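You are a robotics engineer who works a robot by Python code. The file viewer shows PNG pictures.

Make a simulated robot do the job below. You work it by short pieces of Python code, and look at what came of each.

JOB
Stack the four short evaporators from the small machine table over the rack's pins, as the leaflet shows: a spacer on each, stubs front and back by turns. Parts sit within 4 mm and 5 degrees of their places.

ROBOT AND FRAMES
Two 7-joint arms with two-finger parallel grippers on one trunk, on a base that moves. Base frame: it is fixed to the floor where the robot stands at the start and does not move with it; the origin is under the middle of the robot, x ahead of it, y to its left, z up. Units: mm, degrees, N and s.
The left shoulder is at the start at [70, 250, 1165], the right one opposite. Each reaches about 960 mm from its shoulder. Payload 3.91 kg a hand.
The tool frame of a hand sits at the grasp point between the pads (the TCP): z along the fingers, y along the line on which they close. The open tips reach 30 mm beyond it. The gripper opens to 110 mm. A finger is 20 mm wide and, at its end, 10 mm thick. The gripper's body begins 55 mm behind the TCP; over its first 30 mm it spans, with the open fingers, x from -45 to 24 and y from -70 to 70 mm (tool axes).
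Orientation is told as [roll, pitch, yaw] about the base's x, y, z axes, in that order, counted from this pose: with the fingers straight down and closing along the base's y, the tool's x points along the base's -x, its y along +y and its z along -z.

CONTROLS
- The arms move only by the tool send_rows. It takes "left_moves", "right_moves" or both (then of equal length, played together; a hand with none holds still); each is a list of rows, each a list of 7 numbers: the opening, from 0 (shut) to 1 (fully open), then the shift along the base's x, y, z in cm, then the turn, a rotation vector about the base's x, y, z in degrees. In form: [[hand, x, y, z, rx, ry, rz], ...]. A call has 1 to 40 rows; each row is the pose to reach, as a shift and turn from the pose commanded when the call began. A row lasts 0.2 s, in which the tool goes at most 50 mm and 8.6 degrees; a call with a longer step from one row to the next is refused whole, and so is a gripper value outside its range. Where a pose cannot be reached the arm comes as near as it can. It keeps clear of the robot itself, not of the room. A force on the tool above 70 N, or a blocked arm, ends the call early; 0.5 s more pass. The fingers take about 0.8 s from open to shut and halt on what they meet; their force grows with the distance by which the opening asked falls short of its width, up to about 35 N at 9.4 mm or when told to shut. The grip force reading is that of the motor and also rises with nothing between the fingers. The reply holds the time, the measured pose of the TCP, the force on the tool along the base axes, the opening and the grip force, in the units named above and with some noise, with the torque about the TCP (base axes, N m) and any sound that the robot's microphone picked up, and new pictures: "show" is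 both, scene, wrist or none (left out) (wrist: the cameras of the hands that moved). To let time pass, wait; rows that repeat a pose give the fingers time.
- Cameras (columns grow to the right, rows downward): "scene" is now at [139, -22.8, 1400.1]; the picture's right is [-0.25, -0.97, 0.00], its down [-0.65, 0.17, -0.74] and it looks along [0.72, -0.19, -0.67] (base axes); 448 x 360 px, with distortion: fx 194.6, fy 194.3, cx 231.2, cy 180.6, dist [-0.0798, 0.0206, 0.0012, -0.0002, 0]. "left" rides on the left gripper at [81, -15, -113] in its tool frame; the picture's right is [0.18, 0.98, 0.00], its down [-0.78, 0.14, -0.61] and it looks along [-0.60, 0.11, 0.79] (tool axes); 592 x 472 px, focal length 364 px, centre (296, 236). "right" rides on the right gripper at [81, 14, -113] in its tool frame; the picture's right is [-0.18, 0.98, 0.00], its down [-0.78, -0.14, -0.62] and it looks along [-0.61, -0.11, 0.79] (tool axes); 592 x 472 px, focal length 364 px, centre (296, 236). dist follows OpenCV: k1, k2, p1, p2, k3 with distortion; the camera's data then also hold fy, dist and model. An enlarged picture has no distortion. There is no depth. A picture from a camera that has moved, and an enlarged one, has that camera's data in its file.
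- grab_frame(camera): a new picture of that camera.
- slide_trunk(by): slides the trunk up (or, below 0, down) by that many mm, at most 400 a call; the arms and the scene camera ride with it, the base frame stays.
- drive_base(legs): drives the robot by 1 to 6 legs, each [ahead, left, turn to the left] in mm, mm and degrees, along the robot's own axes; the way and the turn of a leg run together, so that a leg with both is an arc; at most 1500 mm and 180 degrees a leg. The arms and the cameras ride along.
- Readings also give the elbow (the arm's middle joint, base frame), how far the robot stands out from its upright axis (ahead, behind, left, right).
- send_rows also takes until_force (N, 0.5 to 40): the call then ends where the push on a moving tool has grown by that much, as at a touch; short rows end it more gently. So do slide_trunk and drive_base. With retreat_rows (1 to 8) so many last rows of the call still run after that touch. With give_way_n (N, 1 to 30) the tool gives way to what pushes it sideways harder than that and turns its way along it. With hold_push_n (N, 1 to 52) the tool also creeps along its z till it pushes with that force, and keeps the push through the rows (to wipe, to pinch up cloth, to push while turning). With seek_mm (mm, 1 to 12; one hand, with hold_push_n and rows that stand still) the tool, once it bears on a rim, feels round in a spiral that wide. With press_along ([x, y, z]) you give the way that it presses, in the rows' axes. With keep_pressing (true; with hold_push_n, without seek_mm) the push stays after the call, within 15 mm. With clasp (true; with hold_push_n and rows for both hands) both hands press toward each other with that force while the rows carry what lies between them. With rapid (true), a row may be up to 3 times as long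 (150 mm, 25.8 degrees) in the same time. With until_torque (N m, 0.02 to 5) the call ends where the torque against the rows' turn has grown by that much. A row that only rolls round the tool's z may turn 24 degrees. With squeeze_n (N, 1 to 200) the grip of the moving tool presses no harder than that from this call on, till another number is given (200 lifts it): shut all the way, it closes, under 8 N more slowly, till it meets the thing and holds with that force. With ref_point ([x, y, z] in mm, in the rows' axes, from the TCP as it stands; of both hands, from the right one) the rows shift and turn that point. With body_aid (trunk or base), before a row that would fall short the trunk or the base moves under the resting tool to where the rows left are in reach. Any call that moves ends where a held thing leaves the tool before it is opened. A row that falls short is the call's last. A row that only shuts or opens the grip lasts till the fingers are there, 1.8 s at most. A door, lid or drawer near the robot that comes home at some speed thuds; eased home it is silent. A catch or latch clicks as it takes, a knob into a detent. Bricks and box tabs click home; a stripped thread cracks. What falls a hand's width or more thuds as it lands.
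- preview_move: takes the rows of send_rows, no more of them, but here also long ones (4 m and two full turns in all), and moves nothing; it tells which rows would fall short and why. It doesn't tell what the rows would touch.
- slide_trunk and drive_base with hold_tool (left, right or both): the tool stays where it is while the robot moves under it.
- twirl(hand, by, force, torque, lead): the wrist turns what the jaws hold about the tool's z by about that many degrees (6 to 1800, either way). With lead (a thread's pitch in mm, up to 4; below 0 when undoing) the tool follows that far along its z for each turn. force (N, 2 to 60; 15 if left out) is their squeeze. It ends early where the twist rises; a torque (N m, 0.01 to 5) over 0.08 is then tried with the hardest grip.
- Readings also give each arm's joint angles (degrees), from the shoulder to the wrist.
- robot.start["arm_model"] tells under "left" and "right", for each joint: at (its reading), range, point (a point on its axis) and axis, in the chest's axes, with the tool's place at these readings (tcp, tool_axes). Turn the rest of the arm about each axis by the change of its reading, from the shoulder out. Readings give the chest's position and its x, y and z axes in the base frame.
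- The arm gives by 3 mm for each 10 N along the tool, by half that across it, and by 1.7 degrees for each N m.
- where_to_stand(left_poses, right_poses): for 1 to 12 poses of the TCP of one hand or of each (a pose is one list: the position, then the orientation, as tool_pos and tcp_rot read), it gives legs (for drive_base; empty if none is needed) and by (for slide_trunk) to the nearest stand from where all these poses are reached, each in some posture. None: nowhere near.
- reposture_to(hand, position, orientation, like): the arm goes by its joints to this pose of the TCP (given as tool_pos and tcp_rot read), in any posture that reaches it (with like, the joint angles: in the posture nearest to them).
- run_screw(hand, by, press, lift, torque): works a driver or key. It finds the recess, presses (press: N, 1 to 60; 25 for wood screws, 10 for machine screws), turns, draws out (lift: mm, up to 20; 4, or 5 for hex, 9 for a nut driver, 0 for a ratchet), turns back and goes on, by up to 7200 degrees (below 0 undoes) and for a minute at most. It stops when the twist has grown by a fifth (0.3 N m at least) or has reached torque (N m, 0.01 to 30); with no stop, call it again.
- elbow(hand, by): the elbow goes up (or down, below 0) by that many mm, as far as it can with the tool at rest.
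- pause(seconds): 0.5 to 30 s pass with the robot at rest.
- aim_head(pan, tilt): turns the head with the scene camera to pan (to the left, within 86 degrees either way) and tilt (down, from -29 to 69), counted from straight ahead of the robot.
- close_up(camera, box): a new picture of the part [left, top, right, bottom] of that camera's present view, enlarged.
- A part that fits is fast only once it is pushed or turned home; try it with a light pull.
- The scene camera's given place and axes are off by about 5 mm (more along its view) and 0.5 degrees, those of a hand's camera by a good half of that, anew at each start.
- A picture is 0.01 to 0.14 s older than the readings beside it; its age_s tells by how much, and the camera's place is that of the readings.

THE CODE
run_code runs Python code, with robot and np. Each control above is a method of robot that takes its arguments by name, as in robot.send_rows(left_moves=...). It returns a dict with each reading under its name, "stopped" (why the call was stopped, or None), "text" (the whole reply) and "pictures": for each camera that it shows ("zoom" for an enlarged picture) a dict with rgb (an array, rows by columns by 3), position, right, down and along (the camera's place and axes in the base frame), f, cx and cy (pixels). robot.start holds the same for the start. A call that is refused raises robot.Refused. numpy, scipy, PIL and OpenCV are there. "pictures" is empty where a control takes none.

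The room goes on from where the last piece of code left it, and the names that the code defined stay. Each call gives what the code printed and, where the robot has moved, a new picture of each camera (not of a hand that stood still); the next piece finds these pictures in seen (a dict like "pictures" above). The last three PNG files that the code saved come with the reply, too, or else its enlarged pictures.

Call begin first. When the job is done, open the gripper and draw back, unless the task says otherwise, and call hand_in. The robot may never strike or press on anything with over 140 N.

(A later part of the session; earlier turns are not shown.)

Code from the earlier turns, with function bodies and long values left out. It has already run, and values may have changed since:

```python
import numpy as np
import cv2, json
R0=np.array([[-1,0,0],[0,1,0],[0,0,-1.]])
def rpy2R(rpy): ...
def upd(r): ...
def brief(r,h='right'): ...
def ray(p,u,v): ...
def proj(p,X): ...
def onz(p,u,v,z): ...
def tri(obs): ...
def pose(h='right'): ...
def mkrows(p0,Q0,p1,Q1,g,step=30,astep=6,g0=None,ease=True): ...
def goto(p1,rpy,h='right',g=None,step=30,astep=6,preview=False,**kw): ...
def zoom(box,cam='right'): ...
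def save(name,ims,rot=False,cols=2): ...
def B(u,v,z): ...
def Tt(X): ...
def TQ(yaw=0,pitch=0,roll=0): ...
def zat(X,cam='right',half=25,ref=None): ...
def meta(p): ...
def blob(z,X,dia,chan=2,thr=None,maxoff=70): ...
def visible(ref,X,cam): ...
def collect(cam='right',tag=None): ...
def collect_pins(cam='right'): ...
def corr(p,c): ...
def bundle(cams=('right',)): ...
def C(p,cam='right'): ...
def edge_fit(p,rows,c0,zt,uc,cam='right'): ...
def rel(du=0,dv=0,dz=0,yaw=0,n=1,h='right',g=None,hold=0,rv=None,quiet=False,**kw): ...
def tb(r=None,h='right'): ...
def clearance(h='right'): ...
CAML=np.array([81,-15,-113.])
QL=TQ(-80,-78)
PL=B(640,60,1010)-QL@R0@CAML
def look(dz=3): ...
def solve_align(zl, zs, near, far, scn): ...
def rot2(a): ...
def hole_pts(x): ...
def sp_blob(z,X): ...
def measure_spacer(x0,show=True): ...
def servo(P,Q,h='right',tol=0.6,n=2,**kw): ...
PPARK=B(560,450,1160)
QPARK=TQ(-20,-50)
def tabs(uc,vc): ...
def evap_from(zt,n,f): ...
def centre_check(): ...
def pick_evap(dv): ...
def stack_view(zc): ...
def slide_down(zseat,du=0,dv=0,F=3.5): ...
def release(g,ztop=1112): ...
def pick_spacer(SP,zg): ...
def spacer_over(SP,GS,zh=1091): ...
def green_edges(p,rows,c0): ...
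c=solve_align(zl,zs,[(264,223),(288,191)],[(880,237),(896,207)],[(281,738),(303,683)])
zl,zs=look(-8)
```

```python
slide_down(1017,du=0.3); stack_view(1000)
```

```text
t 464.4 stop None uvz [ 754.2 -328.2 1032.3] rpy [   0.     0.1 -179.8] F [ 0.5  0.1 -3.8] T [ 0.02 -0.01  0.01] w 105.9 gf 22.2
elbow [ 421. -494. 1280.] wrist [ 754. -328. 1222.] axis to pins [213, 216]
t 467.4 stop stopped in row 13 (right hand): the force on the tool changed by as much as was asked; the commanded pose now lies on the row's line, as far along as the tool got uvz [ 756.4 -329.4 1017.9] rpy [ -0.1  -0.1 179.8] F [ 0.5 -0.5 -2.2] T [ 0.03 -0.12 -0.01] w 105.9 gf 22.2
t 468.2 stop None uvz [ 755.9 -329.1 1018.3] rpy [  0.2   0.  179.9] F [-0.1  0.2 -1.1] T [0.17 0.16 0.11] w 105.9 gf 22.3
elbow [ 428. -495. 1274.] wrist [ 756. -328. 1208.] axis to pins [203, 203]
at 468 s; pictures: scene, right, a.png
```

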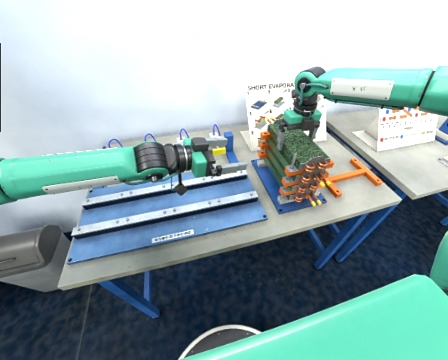

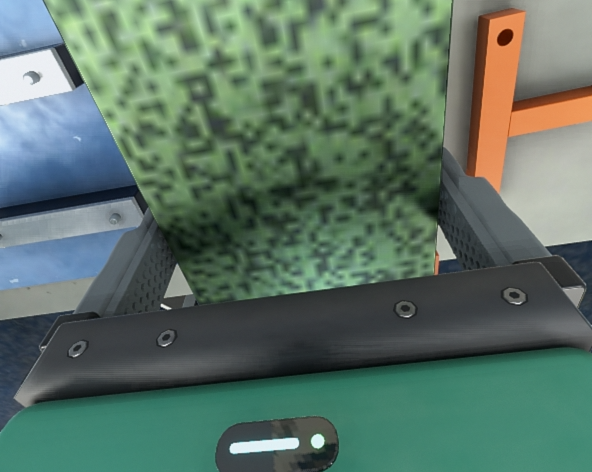

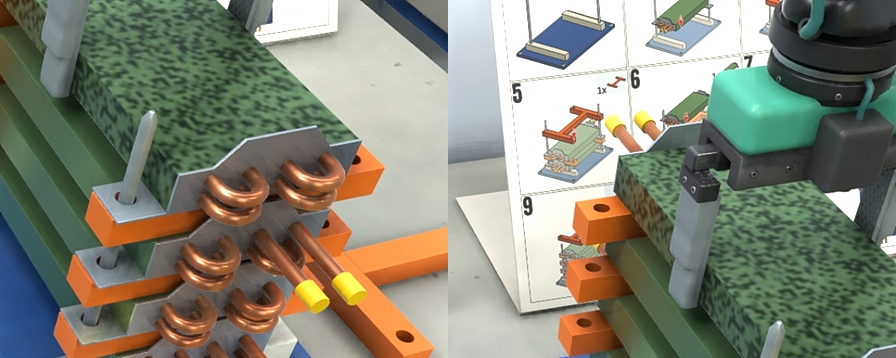

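```python
r=rel(0,0,-0.5,n=1,hold=2)
ok=release(1.0,1120)
if ok:
    r=goto(B(698,-500,1115),TQ(-90))
    SP=measure_spacer(np.array([699,-589,837,-88.3]))
```

```text
t 468.9 stop None uvz [ 755.7 -328.5 1015.7] rpy [  0.    0.1 179.8] F [-0.   0.4  0.2] T [ 0.22 -0.01  0.02] w 105.9 gf 22.4
t 470.3 stop None uvz [ 756.  -329.  1015.4] rpy [  0.5  -0.  179.9] F [0.4 0.  0.3] T [ 0.01 -0.02 -0.02] w 110.4 gf 0.1
t 472.5 stop None uvz [ 755.  -329.3 1055.2] rpy [  0.4   0.  179.9] F [ 0.1  0.  -0.7] T [ 0.02  0.01 -0.02] w 110.4 gf 0.0
t 473.8 stop None uvz [ 755.7 -328.1 1121.1] rpy [  0.4   0.  179.9] F [ 0.3 -1.2  0.2] T [ 0.01 -0.03  0.03] w 110.4 gf 0.1
t 477.7 stop None pos [549.4, -659.4, 1112.6] rot [-0.1, 0.5, -104.6] F [-0.9, -0.4, -0.5] T [0.0, 0.0, -0.01] w 110.4 gf 0.1
holes 4 spacer u,v,z,yaw [ 698.61 -590.51  834.96  -88.18] res [ 0.3 -0.1 -0.3 -0.3  0.2  0.1 -0.3  0.2]
at 478 s; pictures: scene, right, a.png
```

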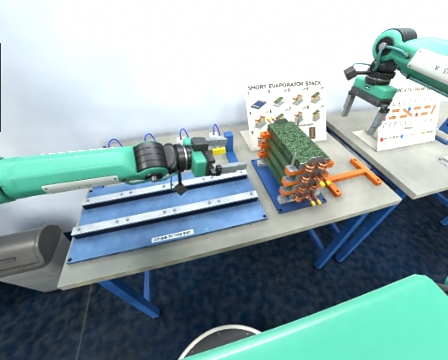

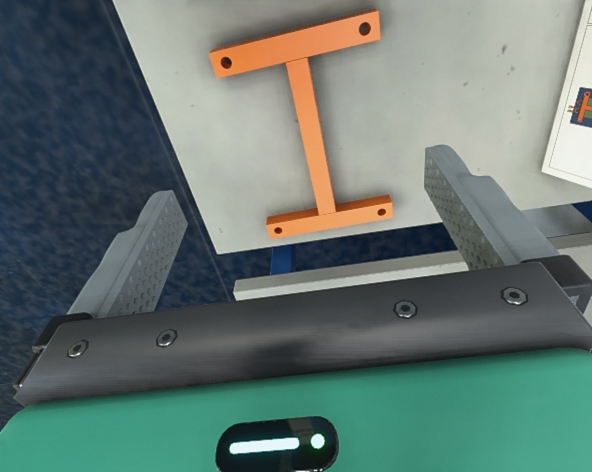

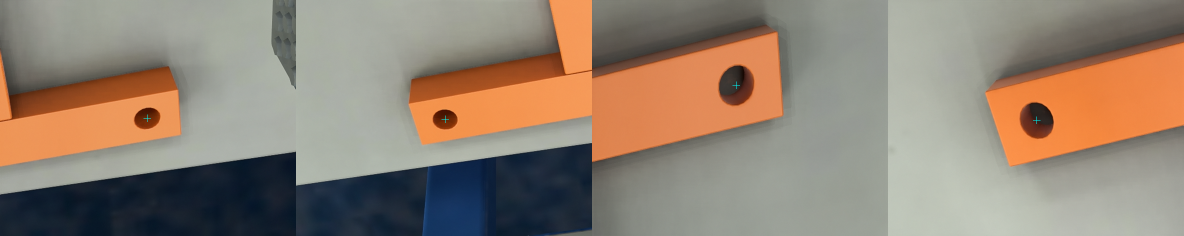

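```python
GS=pick_spacer(SP,857)
```

```text
t 480.0 stop None pos [527.7, -746.3, 1105.7] rot [-0.1, -0.2, -102.8] F [0.3, -0.9, -0.4] T [0.01, 0.03, -0.01] w 61.9 gf 0.0
t 482.5 stop None pos [528.5, -746.1, 891.8] rot [0.2, -0.2, -102.3] F [0.8, 0.3, -0.8] T [-0.02, 0.03, 0.0] w 49.0 gf 0.1
t 485.3 stop None pos [528.8, -745.2, 856.8] rot [0.1, -0.1, -102.8] F [1.3, 0.0, 0.4] T [0.0, 0.0, 0.0] w 49.0 gf 0.0
t 485.9 stop None uvz [ 698.5 -589.1  857. ] rpy [  0.1  -0.1 -88.3] F [0.6 0.2 0. ] T [0.03 0.02 0.  ] w 49.0 gf 0.1
elbow [ 346. -560. 1174.] wrist [ 698. -589. 1047.] axis to pins [325, 249]
t 487.8 stop None uvz [ 698.6 -589.3  857.3] rpy [ -0.    0.3 -88.4] F [-0.7 -0.5  2.8] T [-0.03  0.01  0.  ] w 21.6 gf 23.6
t 488.4 stop None uvz [ 698.6 -589.3  857.3] rpy [ -0.    0.3 -88.4] F [ 0.5 -1.4  2. ] T [-0.03  0.    0.03] w 21.6 gf 23.3
t 490.0 stop None uvz [ 698.8 -589.6  878.6] rpy [  0.    0.1 -88.3] F [-0.  -0.3 -1.6] T [ 0.02 -0.03  0.01] w 21.6 gf 23.2
t 490.8 stop None uvz [ 698.8 -589.7  878.4] rpy [ -0.1   0.2 -88.4] F [-0.1 -0.4 -1.4] T [ 0.01 -0.01 -0.01] w 21.6 gf 23.5
at 491 s; pictures: scene, right, a.png
```

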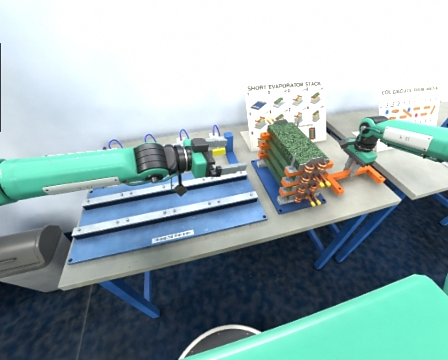

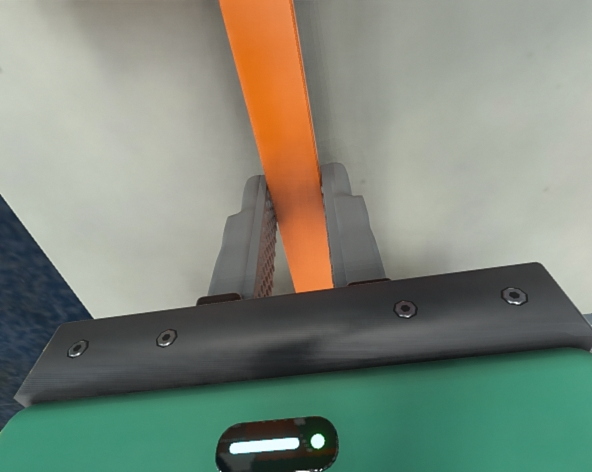

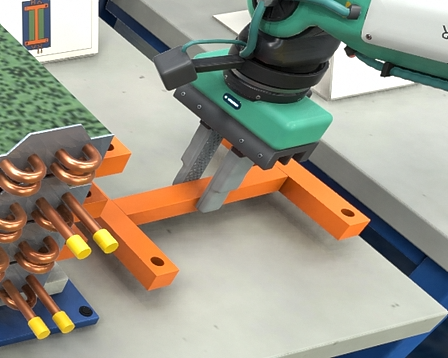

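```python
zl,zs=spacer_over(SP,GS+np.array([0,-0.7,0]),zh=1091)
```

```text
t 494.0 stop None pos [530.3, -746.2, 1119.1] rot [-0.2, -0.2, -103.5] F [0.2, -0.1, -1.3] T [0.0, 0.0, -0.05] w 21.6 gf 23.0
t 498.5 stop None pos [647.0, -506.8, 1120.9] rot [0.4, 0.3, -14.6] F [-0.1, 0.5, -1.1] T [0.01, 0.02, -0.03] w 21.6 gf 23.5
t 500.8 stop None pos [646.6, -509.3, 1090.6] rot [0.3, -0.3, -14.0] F [0.3, 0.0, -1.4] T [0.02, -0.05, 0.02] w 21.6 gf 23.6
t 501.6 stop None uvz [ 753.4 -331.2 1090.9] rpy [ 0.3 -0.3  0.4] F [-0.9 -0.5 -1.1] T [-0.02  0.01 -0.03] w 21.6 gf 23.5
at 502 s; pictures: scene, right, a.png
```

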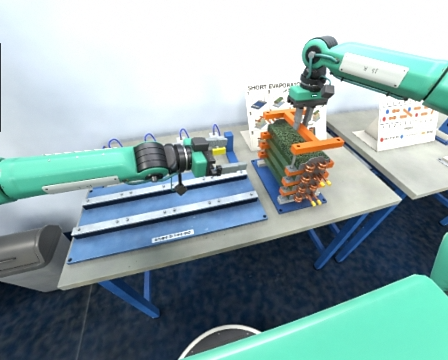

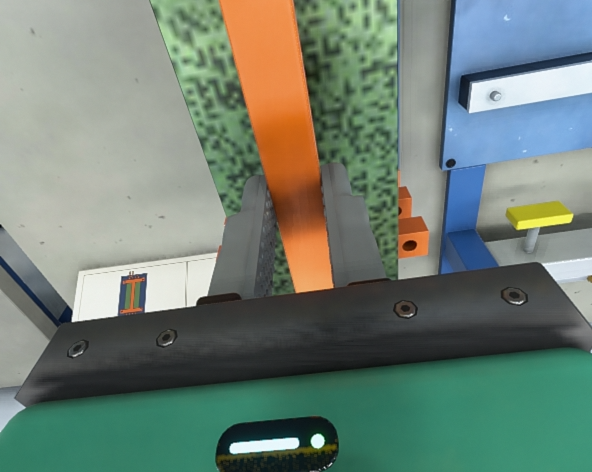

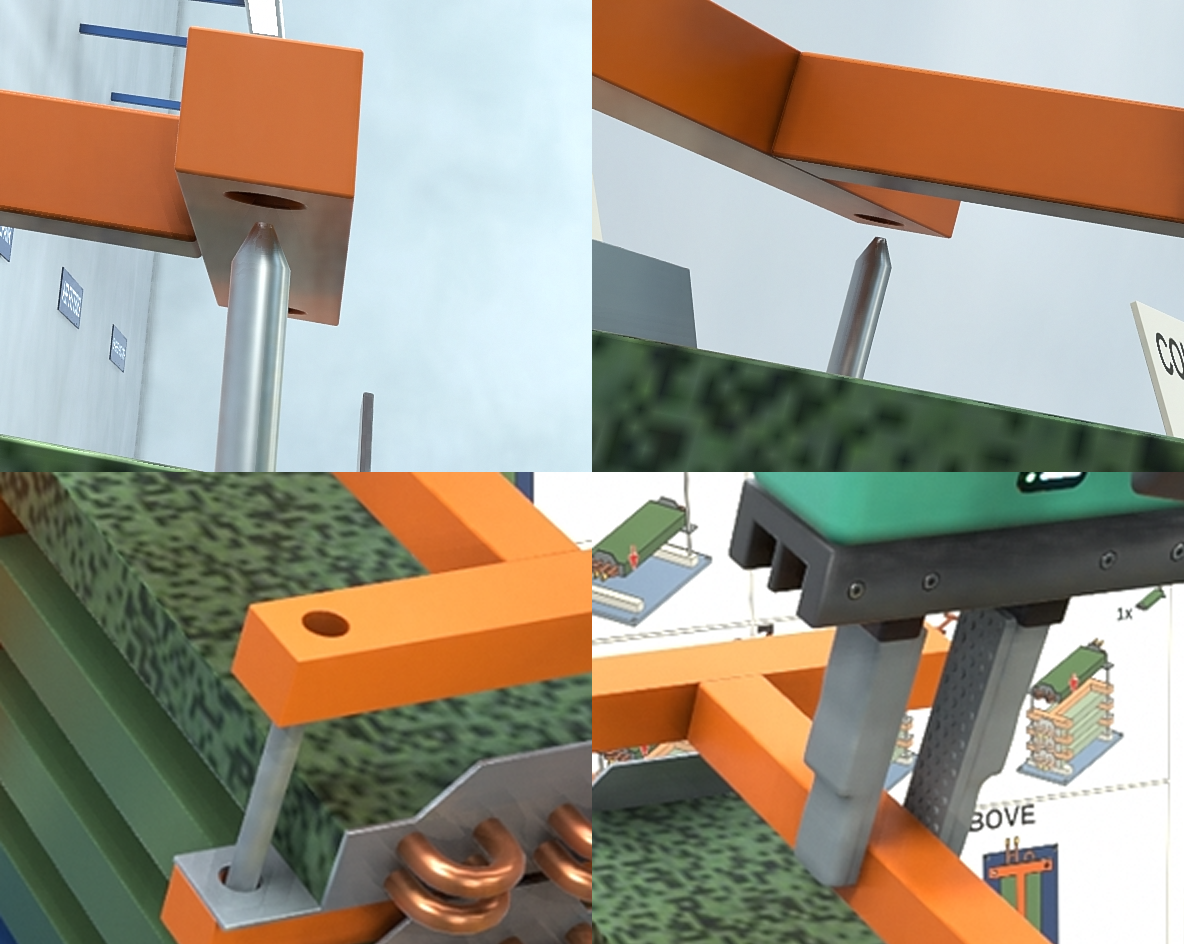

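```python
c=solve_align(zl,zs,[(263,223),(265,200)],[(881,238),(878,220)],[(285,730),(326,624)])
r=rel(c[0],c[1],-0.5,yaw=c[2],n=2,hold=3,until_force=4)
r=rel(0,0,-18,n=10,until_force=3.5); upd(robot.pause(seconds=0.6)); tb()
zl,zs=look(-8)
```

```text
lateral offsets [-0.02  1.64 -2.16] -> correction du,dv,yaw [-0.96  1.41 -0.73]
t 502.8 stop None uvz [ 753.3 -329.  1090.4] rpy [-0.1 -0.4 -0.6] F [ 0.  -0.8 -1.3] T [-0.03 -0.02 -0.04] w 21.6 gf 23.0
t 505.2 stop None uvz [ 752.3 -328.2 1072.3] rpy [-0.2 -0.4 -0.6] F [ 0.6 -0.3 -1.1] T [-0.01 -0.   -0.01] w 21.6 gf 23.1
t 505.8 stop None uvz [ 752.4 -328.1 1072.4] rpy [-0.2 -0.4 -0.6] F [-0.6 -0.1 -1.7] T [ 0.02 -0.01  0.04] w 21.6 gf 23.4
at 506 s; pictures: scene, right, a.png
```

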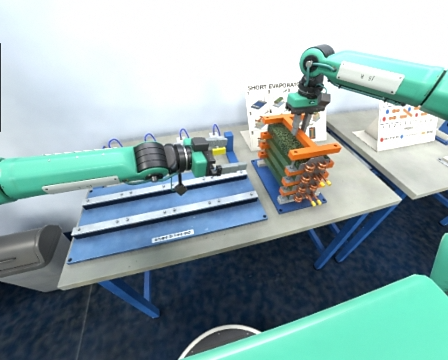

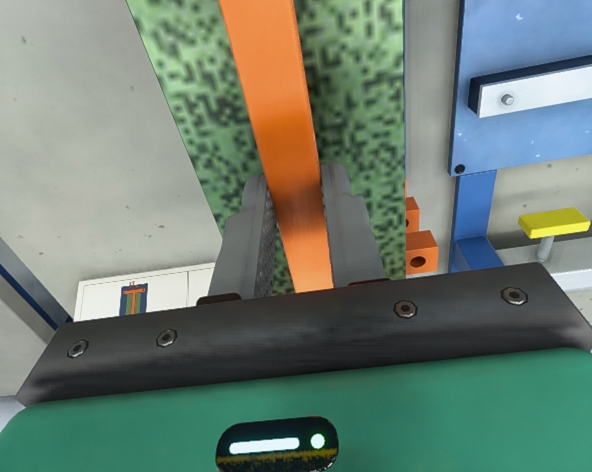

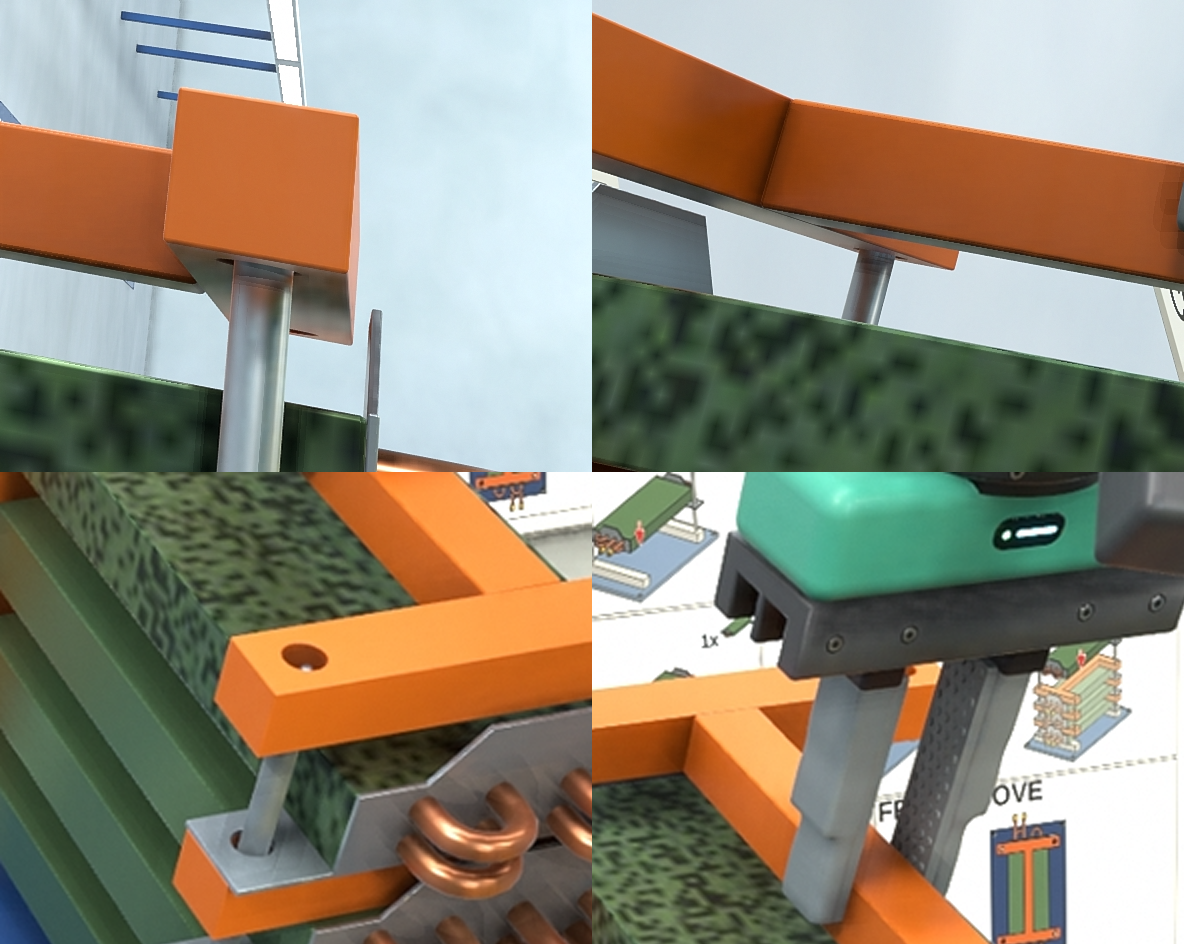

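```python
r=rel(-0.6,-0.3,-3,n=3,until_force=2.5)
slide_down(1055,F=2.5); zl,zs=look(-12)
```

```text
t 506.7 stop None uvz [ 752.5 -330.3 1070.1] rpy [-0.2 -0.4 -0.5] F [-0.3 -0.2 -1.8] T [ 0.01 -0.02  0.  ] w 21.6 gf 23.3
t 507.4 stop None uvz [ 750.9 -329.2 1067.2] rpy [-0.2 -0.4 -0.5] F [ 0.6  0.6 -1.4] T [ 0.01 -0.02  0.02] w 21.6 gf 23.9
elbow [ 421. -506. 1254.] wrist [ 750. -328. 1257.] axis to pins [237, 246]
t 510.5 stop stopped in row 13 (right hand): the force on the tool changed by as much as was asked; the commanded pose now lies on the row's line, as far along as the tool got uvz [ 753.1 -329.  1055.9] rpy [-0.1 -0.2 -0.7] F [-0.4 -0.9 -0.8] T [0.04 0.08 0.02] w 21.6 gf 23.7
t 511.3 stop None uvz [ 753.4 -328.4 1056.1] rpy [-0.1 -0.1 -0.7] F [-0.3  1.2 -0.3] T [ 0.04  0.2  -0.05] w 21.6 gf 22.6
elbow [ 423. -508. 1247.] wrist [ 753. -328. 1246.] axis to pins [228, 236]
at 511 s; pictures: scene, right, a.png
```

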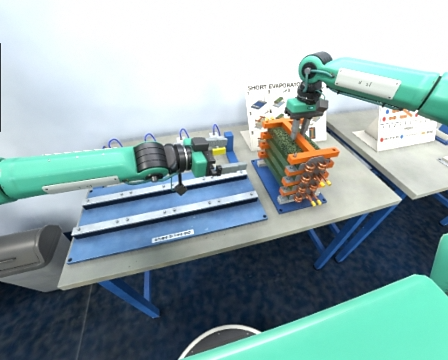

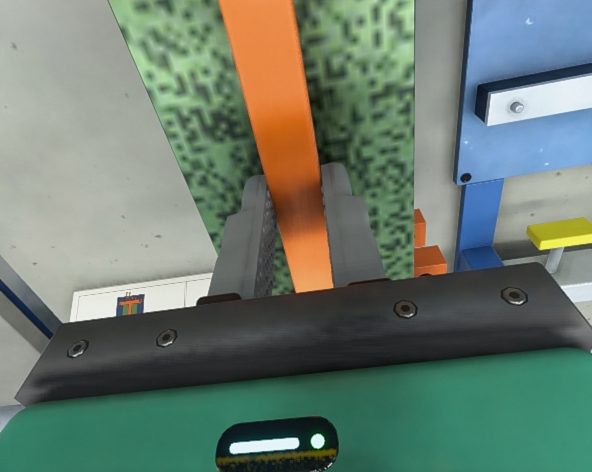

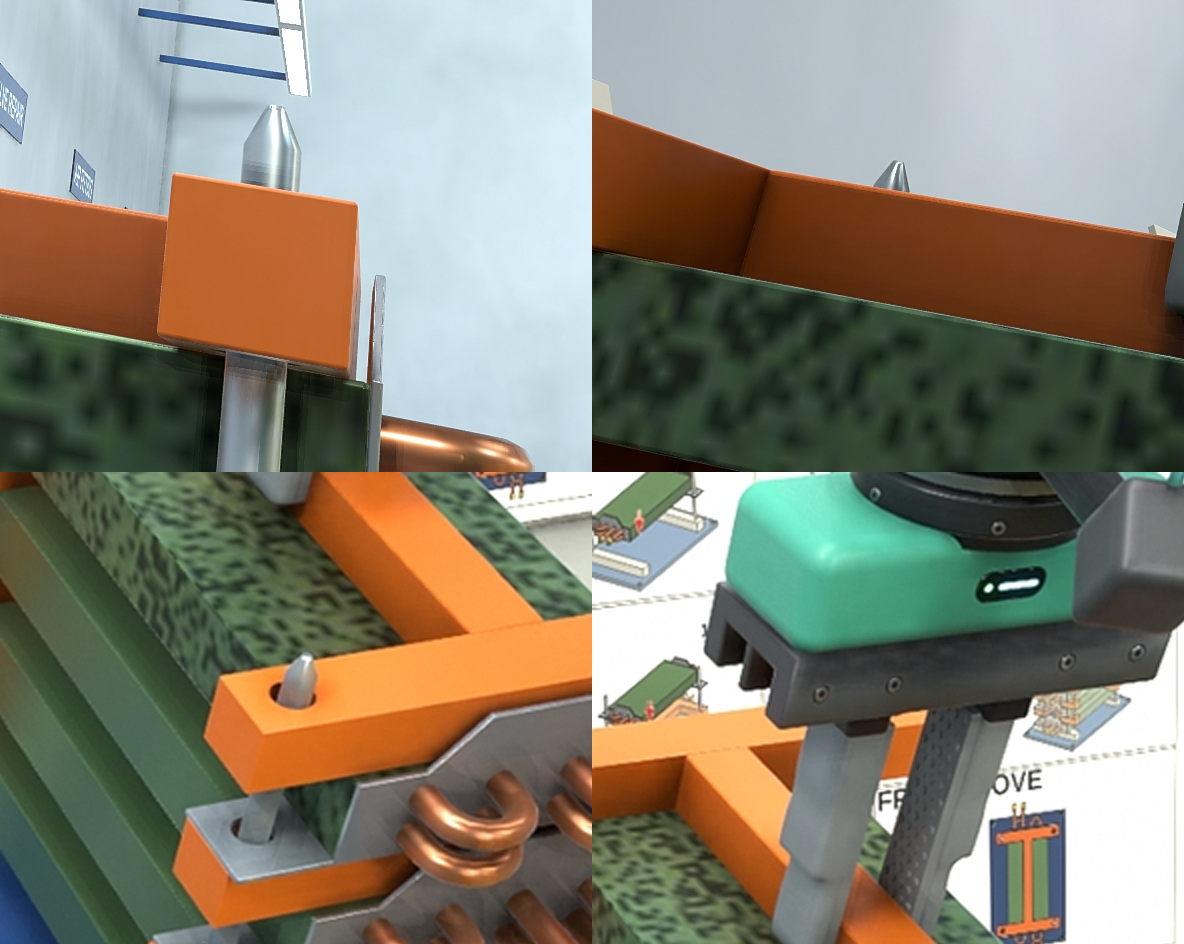

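```python
ok=release(0.5,1150)
r=goto(B(890,-470,1170),TQ(-215,8),g=1.0); upd(robot.pause(seconds=0.5))
Q=TQ(-78,-62); P=B(650,70,1000)-Q@R0@CAML; print(Tt(P)); print(goto(P,Q,h='left',preview=True))
r=goto(P,Q,h='left'); upd(robot.pause(seconds=0.5))
ref=robot.grab_frame(camera='left')['pictures']['left']
z=[zat(B(660,-270,940),'left',125,ref),zat(B(850,-270,940),'left',115,ref)]
save('a.png',z,rot=True)
zsx=zoom([240,105,350,220],'scene'); save('b.png',[cv2.resize(zsx['rgb'],None,fx=2,fy=2,interpolation=cv2.INTER_CUBIC)])
```

```text
t 512.7 stop None uvz [ 753.2 -328.8 1056.4] rpy [ 0.  -0.1 -0.7] F [-0.3 -0.2  0.5] T [-0.02 -0.04  0.02] w 55.5 gf 0.1
t 514.7 stop None uvz [ 752.6 -329.3 1093.1] rpy [ 0.  -0.1 -0.7] F [0.2 0.5 0.5] T [ 0.02  0.01 -0.01] w 55.5 gf 0.1
t 515.9 stop None uvz [ 751.6 -329.3 1151.2] rpy [ 0.  -0.1 -0.7] F [-0.5 -0.2  0.2] T [ 0.   -0.01 -0.01] w 55.5 gf 0.1
t 517.4 stop None pos [660.0, -531.4, 1152.3] rot [-1.2, 0.6, 5.3] F [0.4, 0.1, 0.9] T [0.02, 0.01, 0.0] w 109.8 gf 0.0
[ 693.32  -61.67 1018.47]
every row is in reach
t 519.3 stop None pos [656.8, -232.6, 1018.7] rot [-0.4, -62.0, -92.3] F [0.4, -0.3, -0.5] T [-0.01, 0.02, 0.0] w 110.4 gf 0.0
at 520 s; pictures: scene, right, left, a.png, b.png
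```

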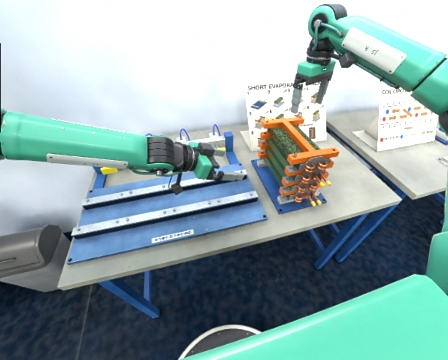

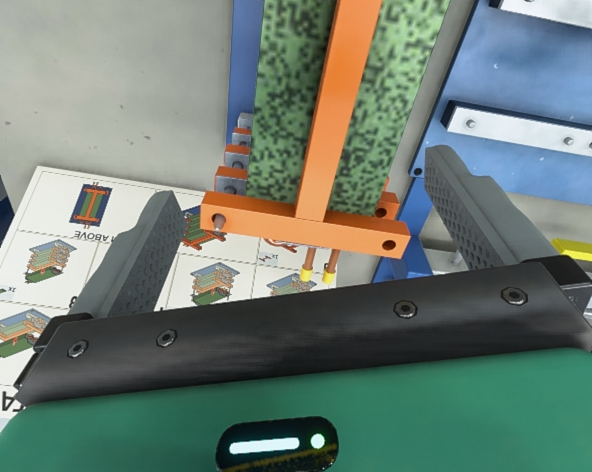

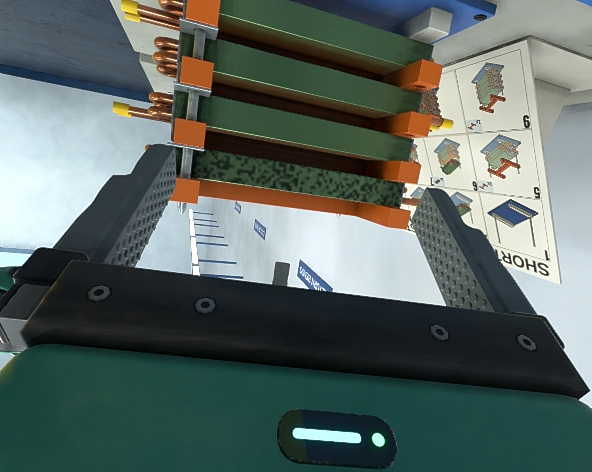

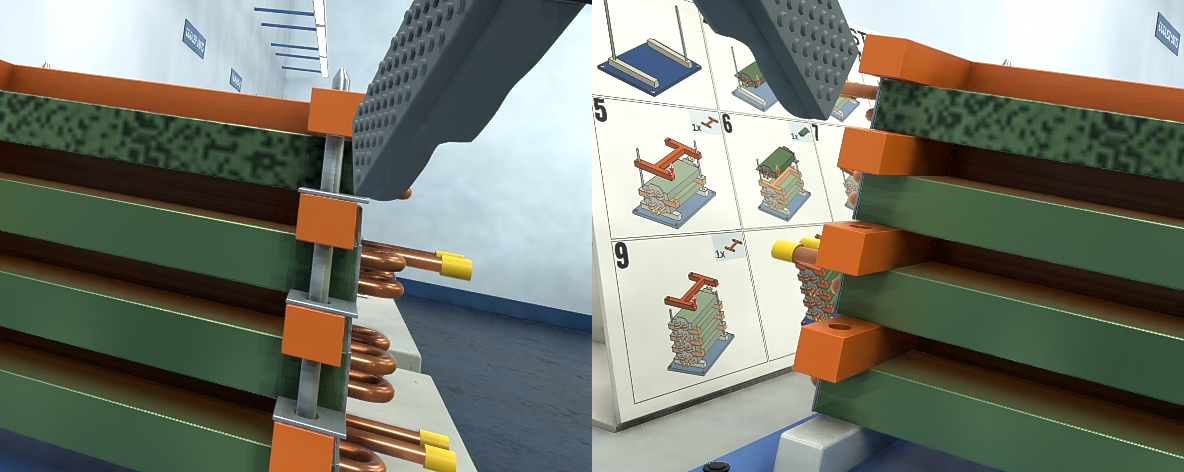

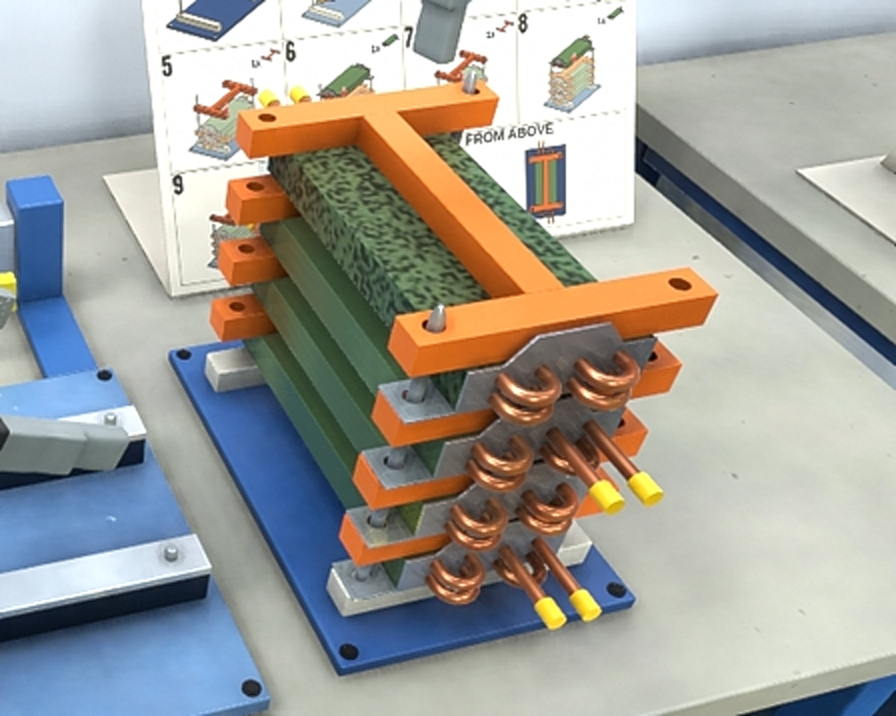

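```python
r=goto(PL+np.array([0,0,10]),QL,h='left')
r=goto(PPARK,QPARK,h='left')
r=goto(B(640,-335,1210),TQ(0))
SPt=measure_spacer(np.array([752,-329,1037,0.]),show=False)
r=goto(B(700,-560,1150),TQ(20)); upd(robot.pause(seconds=0.5))
ref=robot.grab_frame(camera='right')['pictures']['right']
z=zat(B(858,-398,940),'right',110,ref); save('a.png',[z],rot=True)
```

```text
t 521.1 stop None pos [640.2, -231.7, 1076.1] rot [0.0, -77.9, -94.6] F [0.8, -1.3, -0.6] T [0.02, 0.02, 0.01] w 110.4 gf 0.0
t 526.4 stop None pos [656.1, 296.2, 1158.8] rot [0.4, -50.2, -34.6] F [0.4, 0.7, 1.0] T [-0.02, 0.01, -0.01] w 110.4 gf 0.0
t 529.0 stop None pos [535.5, -487.9, 1208.9] rot [-0.5, 0.1, -14.6] F [-0.1, -0.3, 0.6] T [-0.04, 0.02, 0.0] w 109.8 gf 0.0
holes 1 spacer u,v,z,yaw [ 751.8  -328.74 1036.87   -0.73] res [0. 0.]
t 531.6 stop None pos [536.8, -619.0, 1175.3] rot [0.0, -0.1, -2.9] F [-0.2, -0.1, -0.1] T [0.04, 0.02, 0.02] w 109.8 gf 0.2
at 532 s; pictures: scene, right, left, a.png
```

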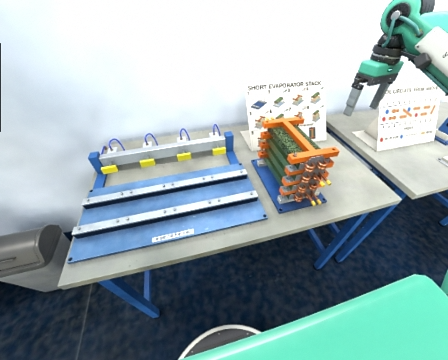

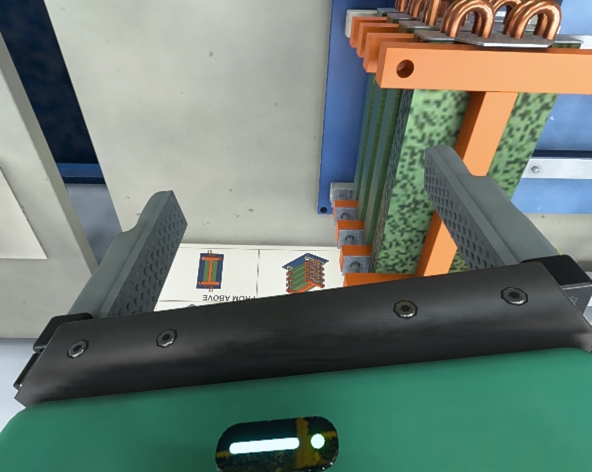

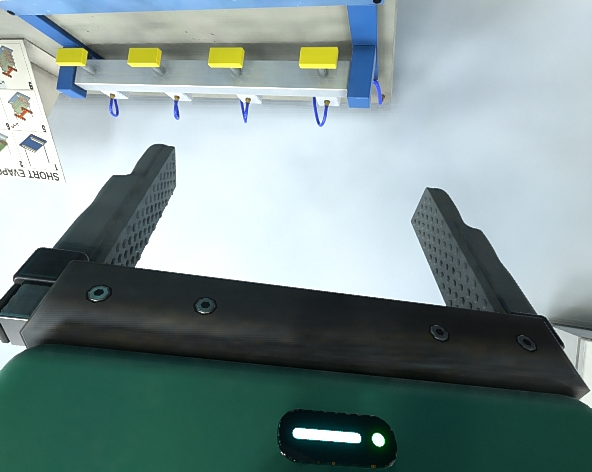

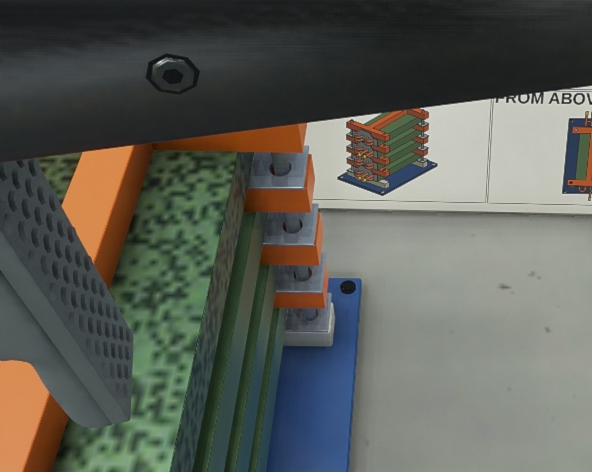

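```python
r=goto(B(540,-520,1200),TQ(-15)); upd(robot.pause(seconds=2)); tb(); tb(None,'left')
zsx=zoom([240,105,350,220],'scene'); save('b.png',[cv2.resize(zsx['rgb'],None,fx=1.6,fy=1.6,interpolation=cv2.INTER_CUBIC)])
```

```text
t 534.0 stop None pos [403.3, -636.7, 1198.5] rot [-0.1, -0.1, -27.4] F [-1.0, -0.3, -0.5] T [-0.03, 0.0, 0.01] w 109.8 gf 0.0
t 536.0 stop None uvz [ 549.3 -515.4 1198.9] rpy [ -0.1  -0.2 -12.9] F [-0.6 -0.2  0.3] T [ 0.03 -0.   -0.02] w 109.8 gf 0.0
t 536.0 stop None uvz [ 560.1  450.5 1157.8] rpy [  0.4 -50.2 -20.2] F [ 0.2 -0.5 -1. ] T [-0.01 -0.   -0.04] w 110.4 gf 0.1
at 536 s; pictures: scene, right, b.png
```

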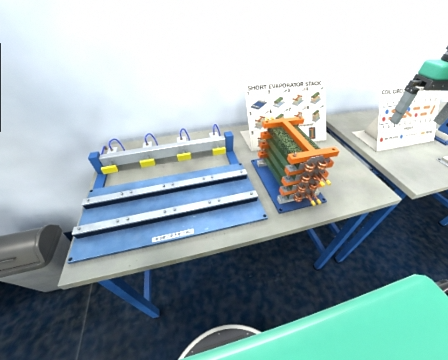

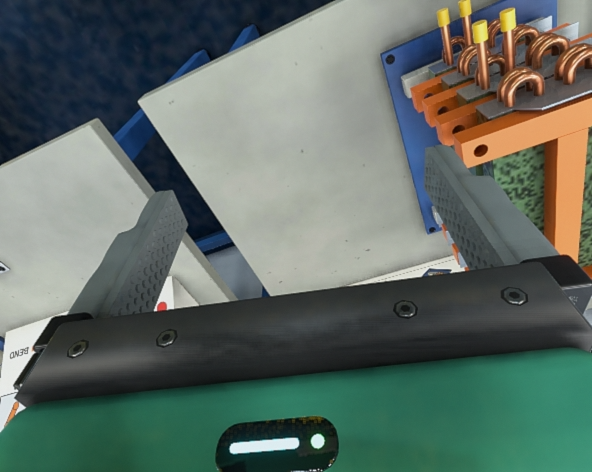

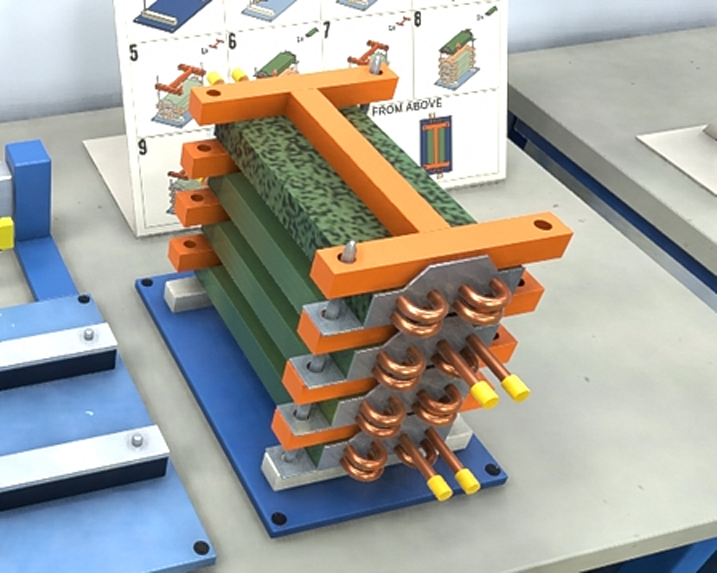

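Request:
hand_in()

```text
Handed in.
```

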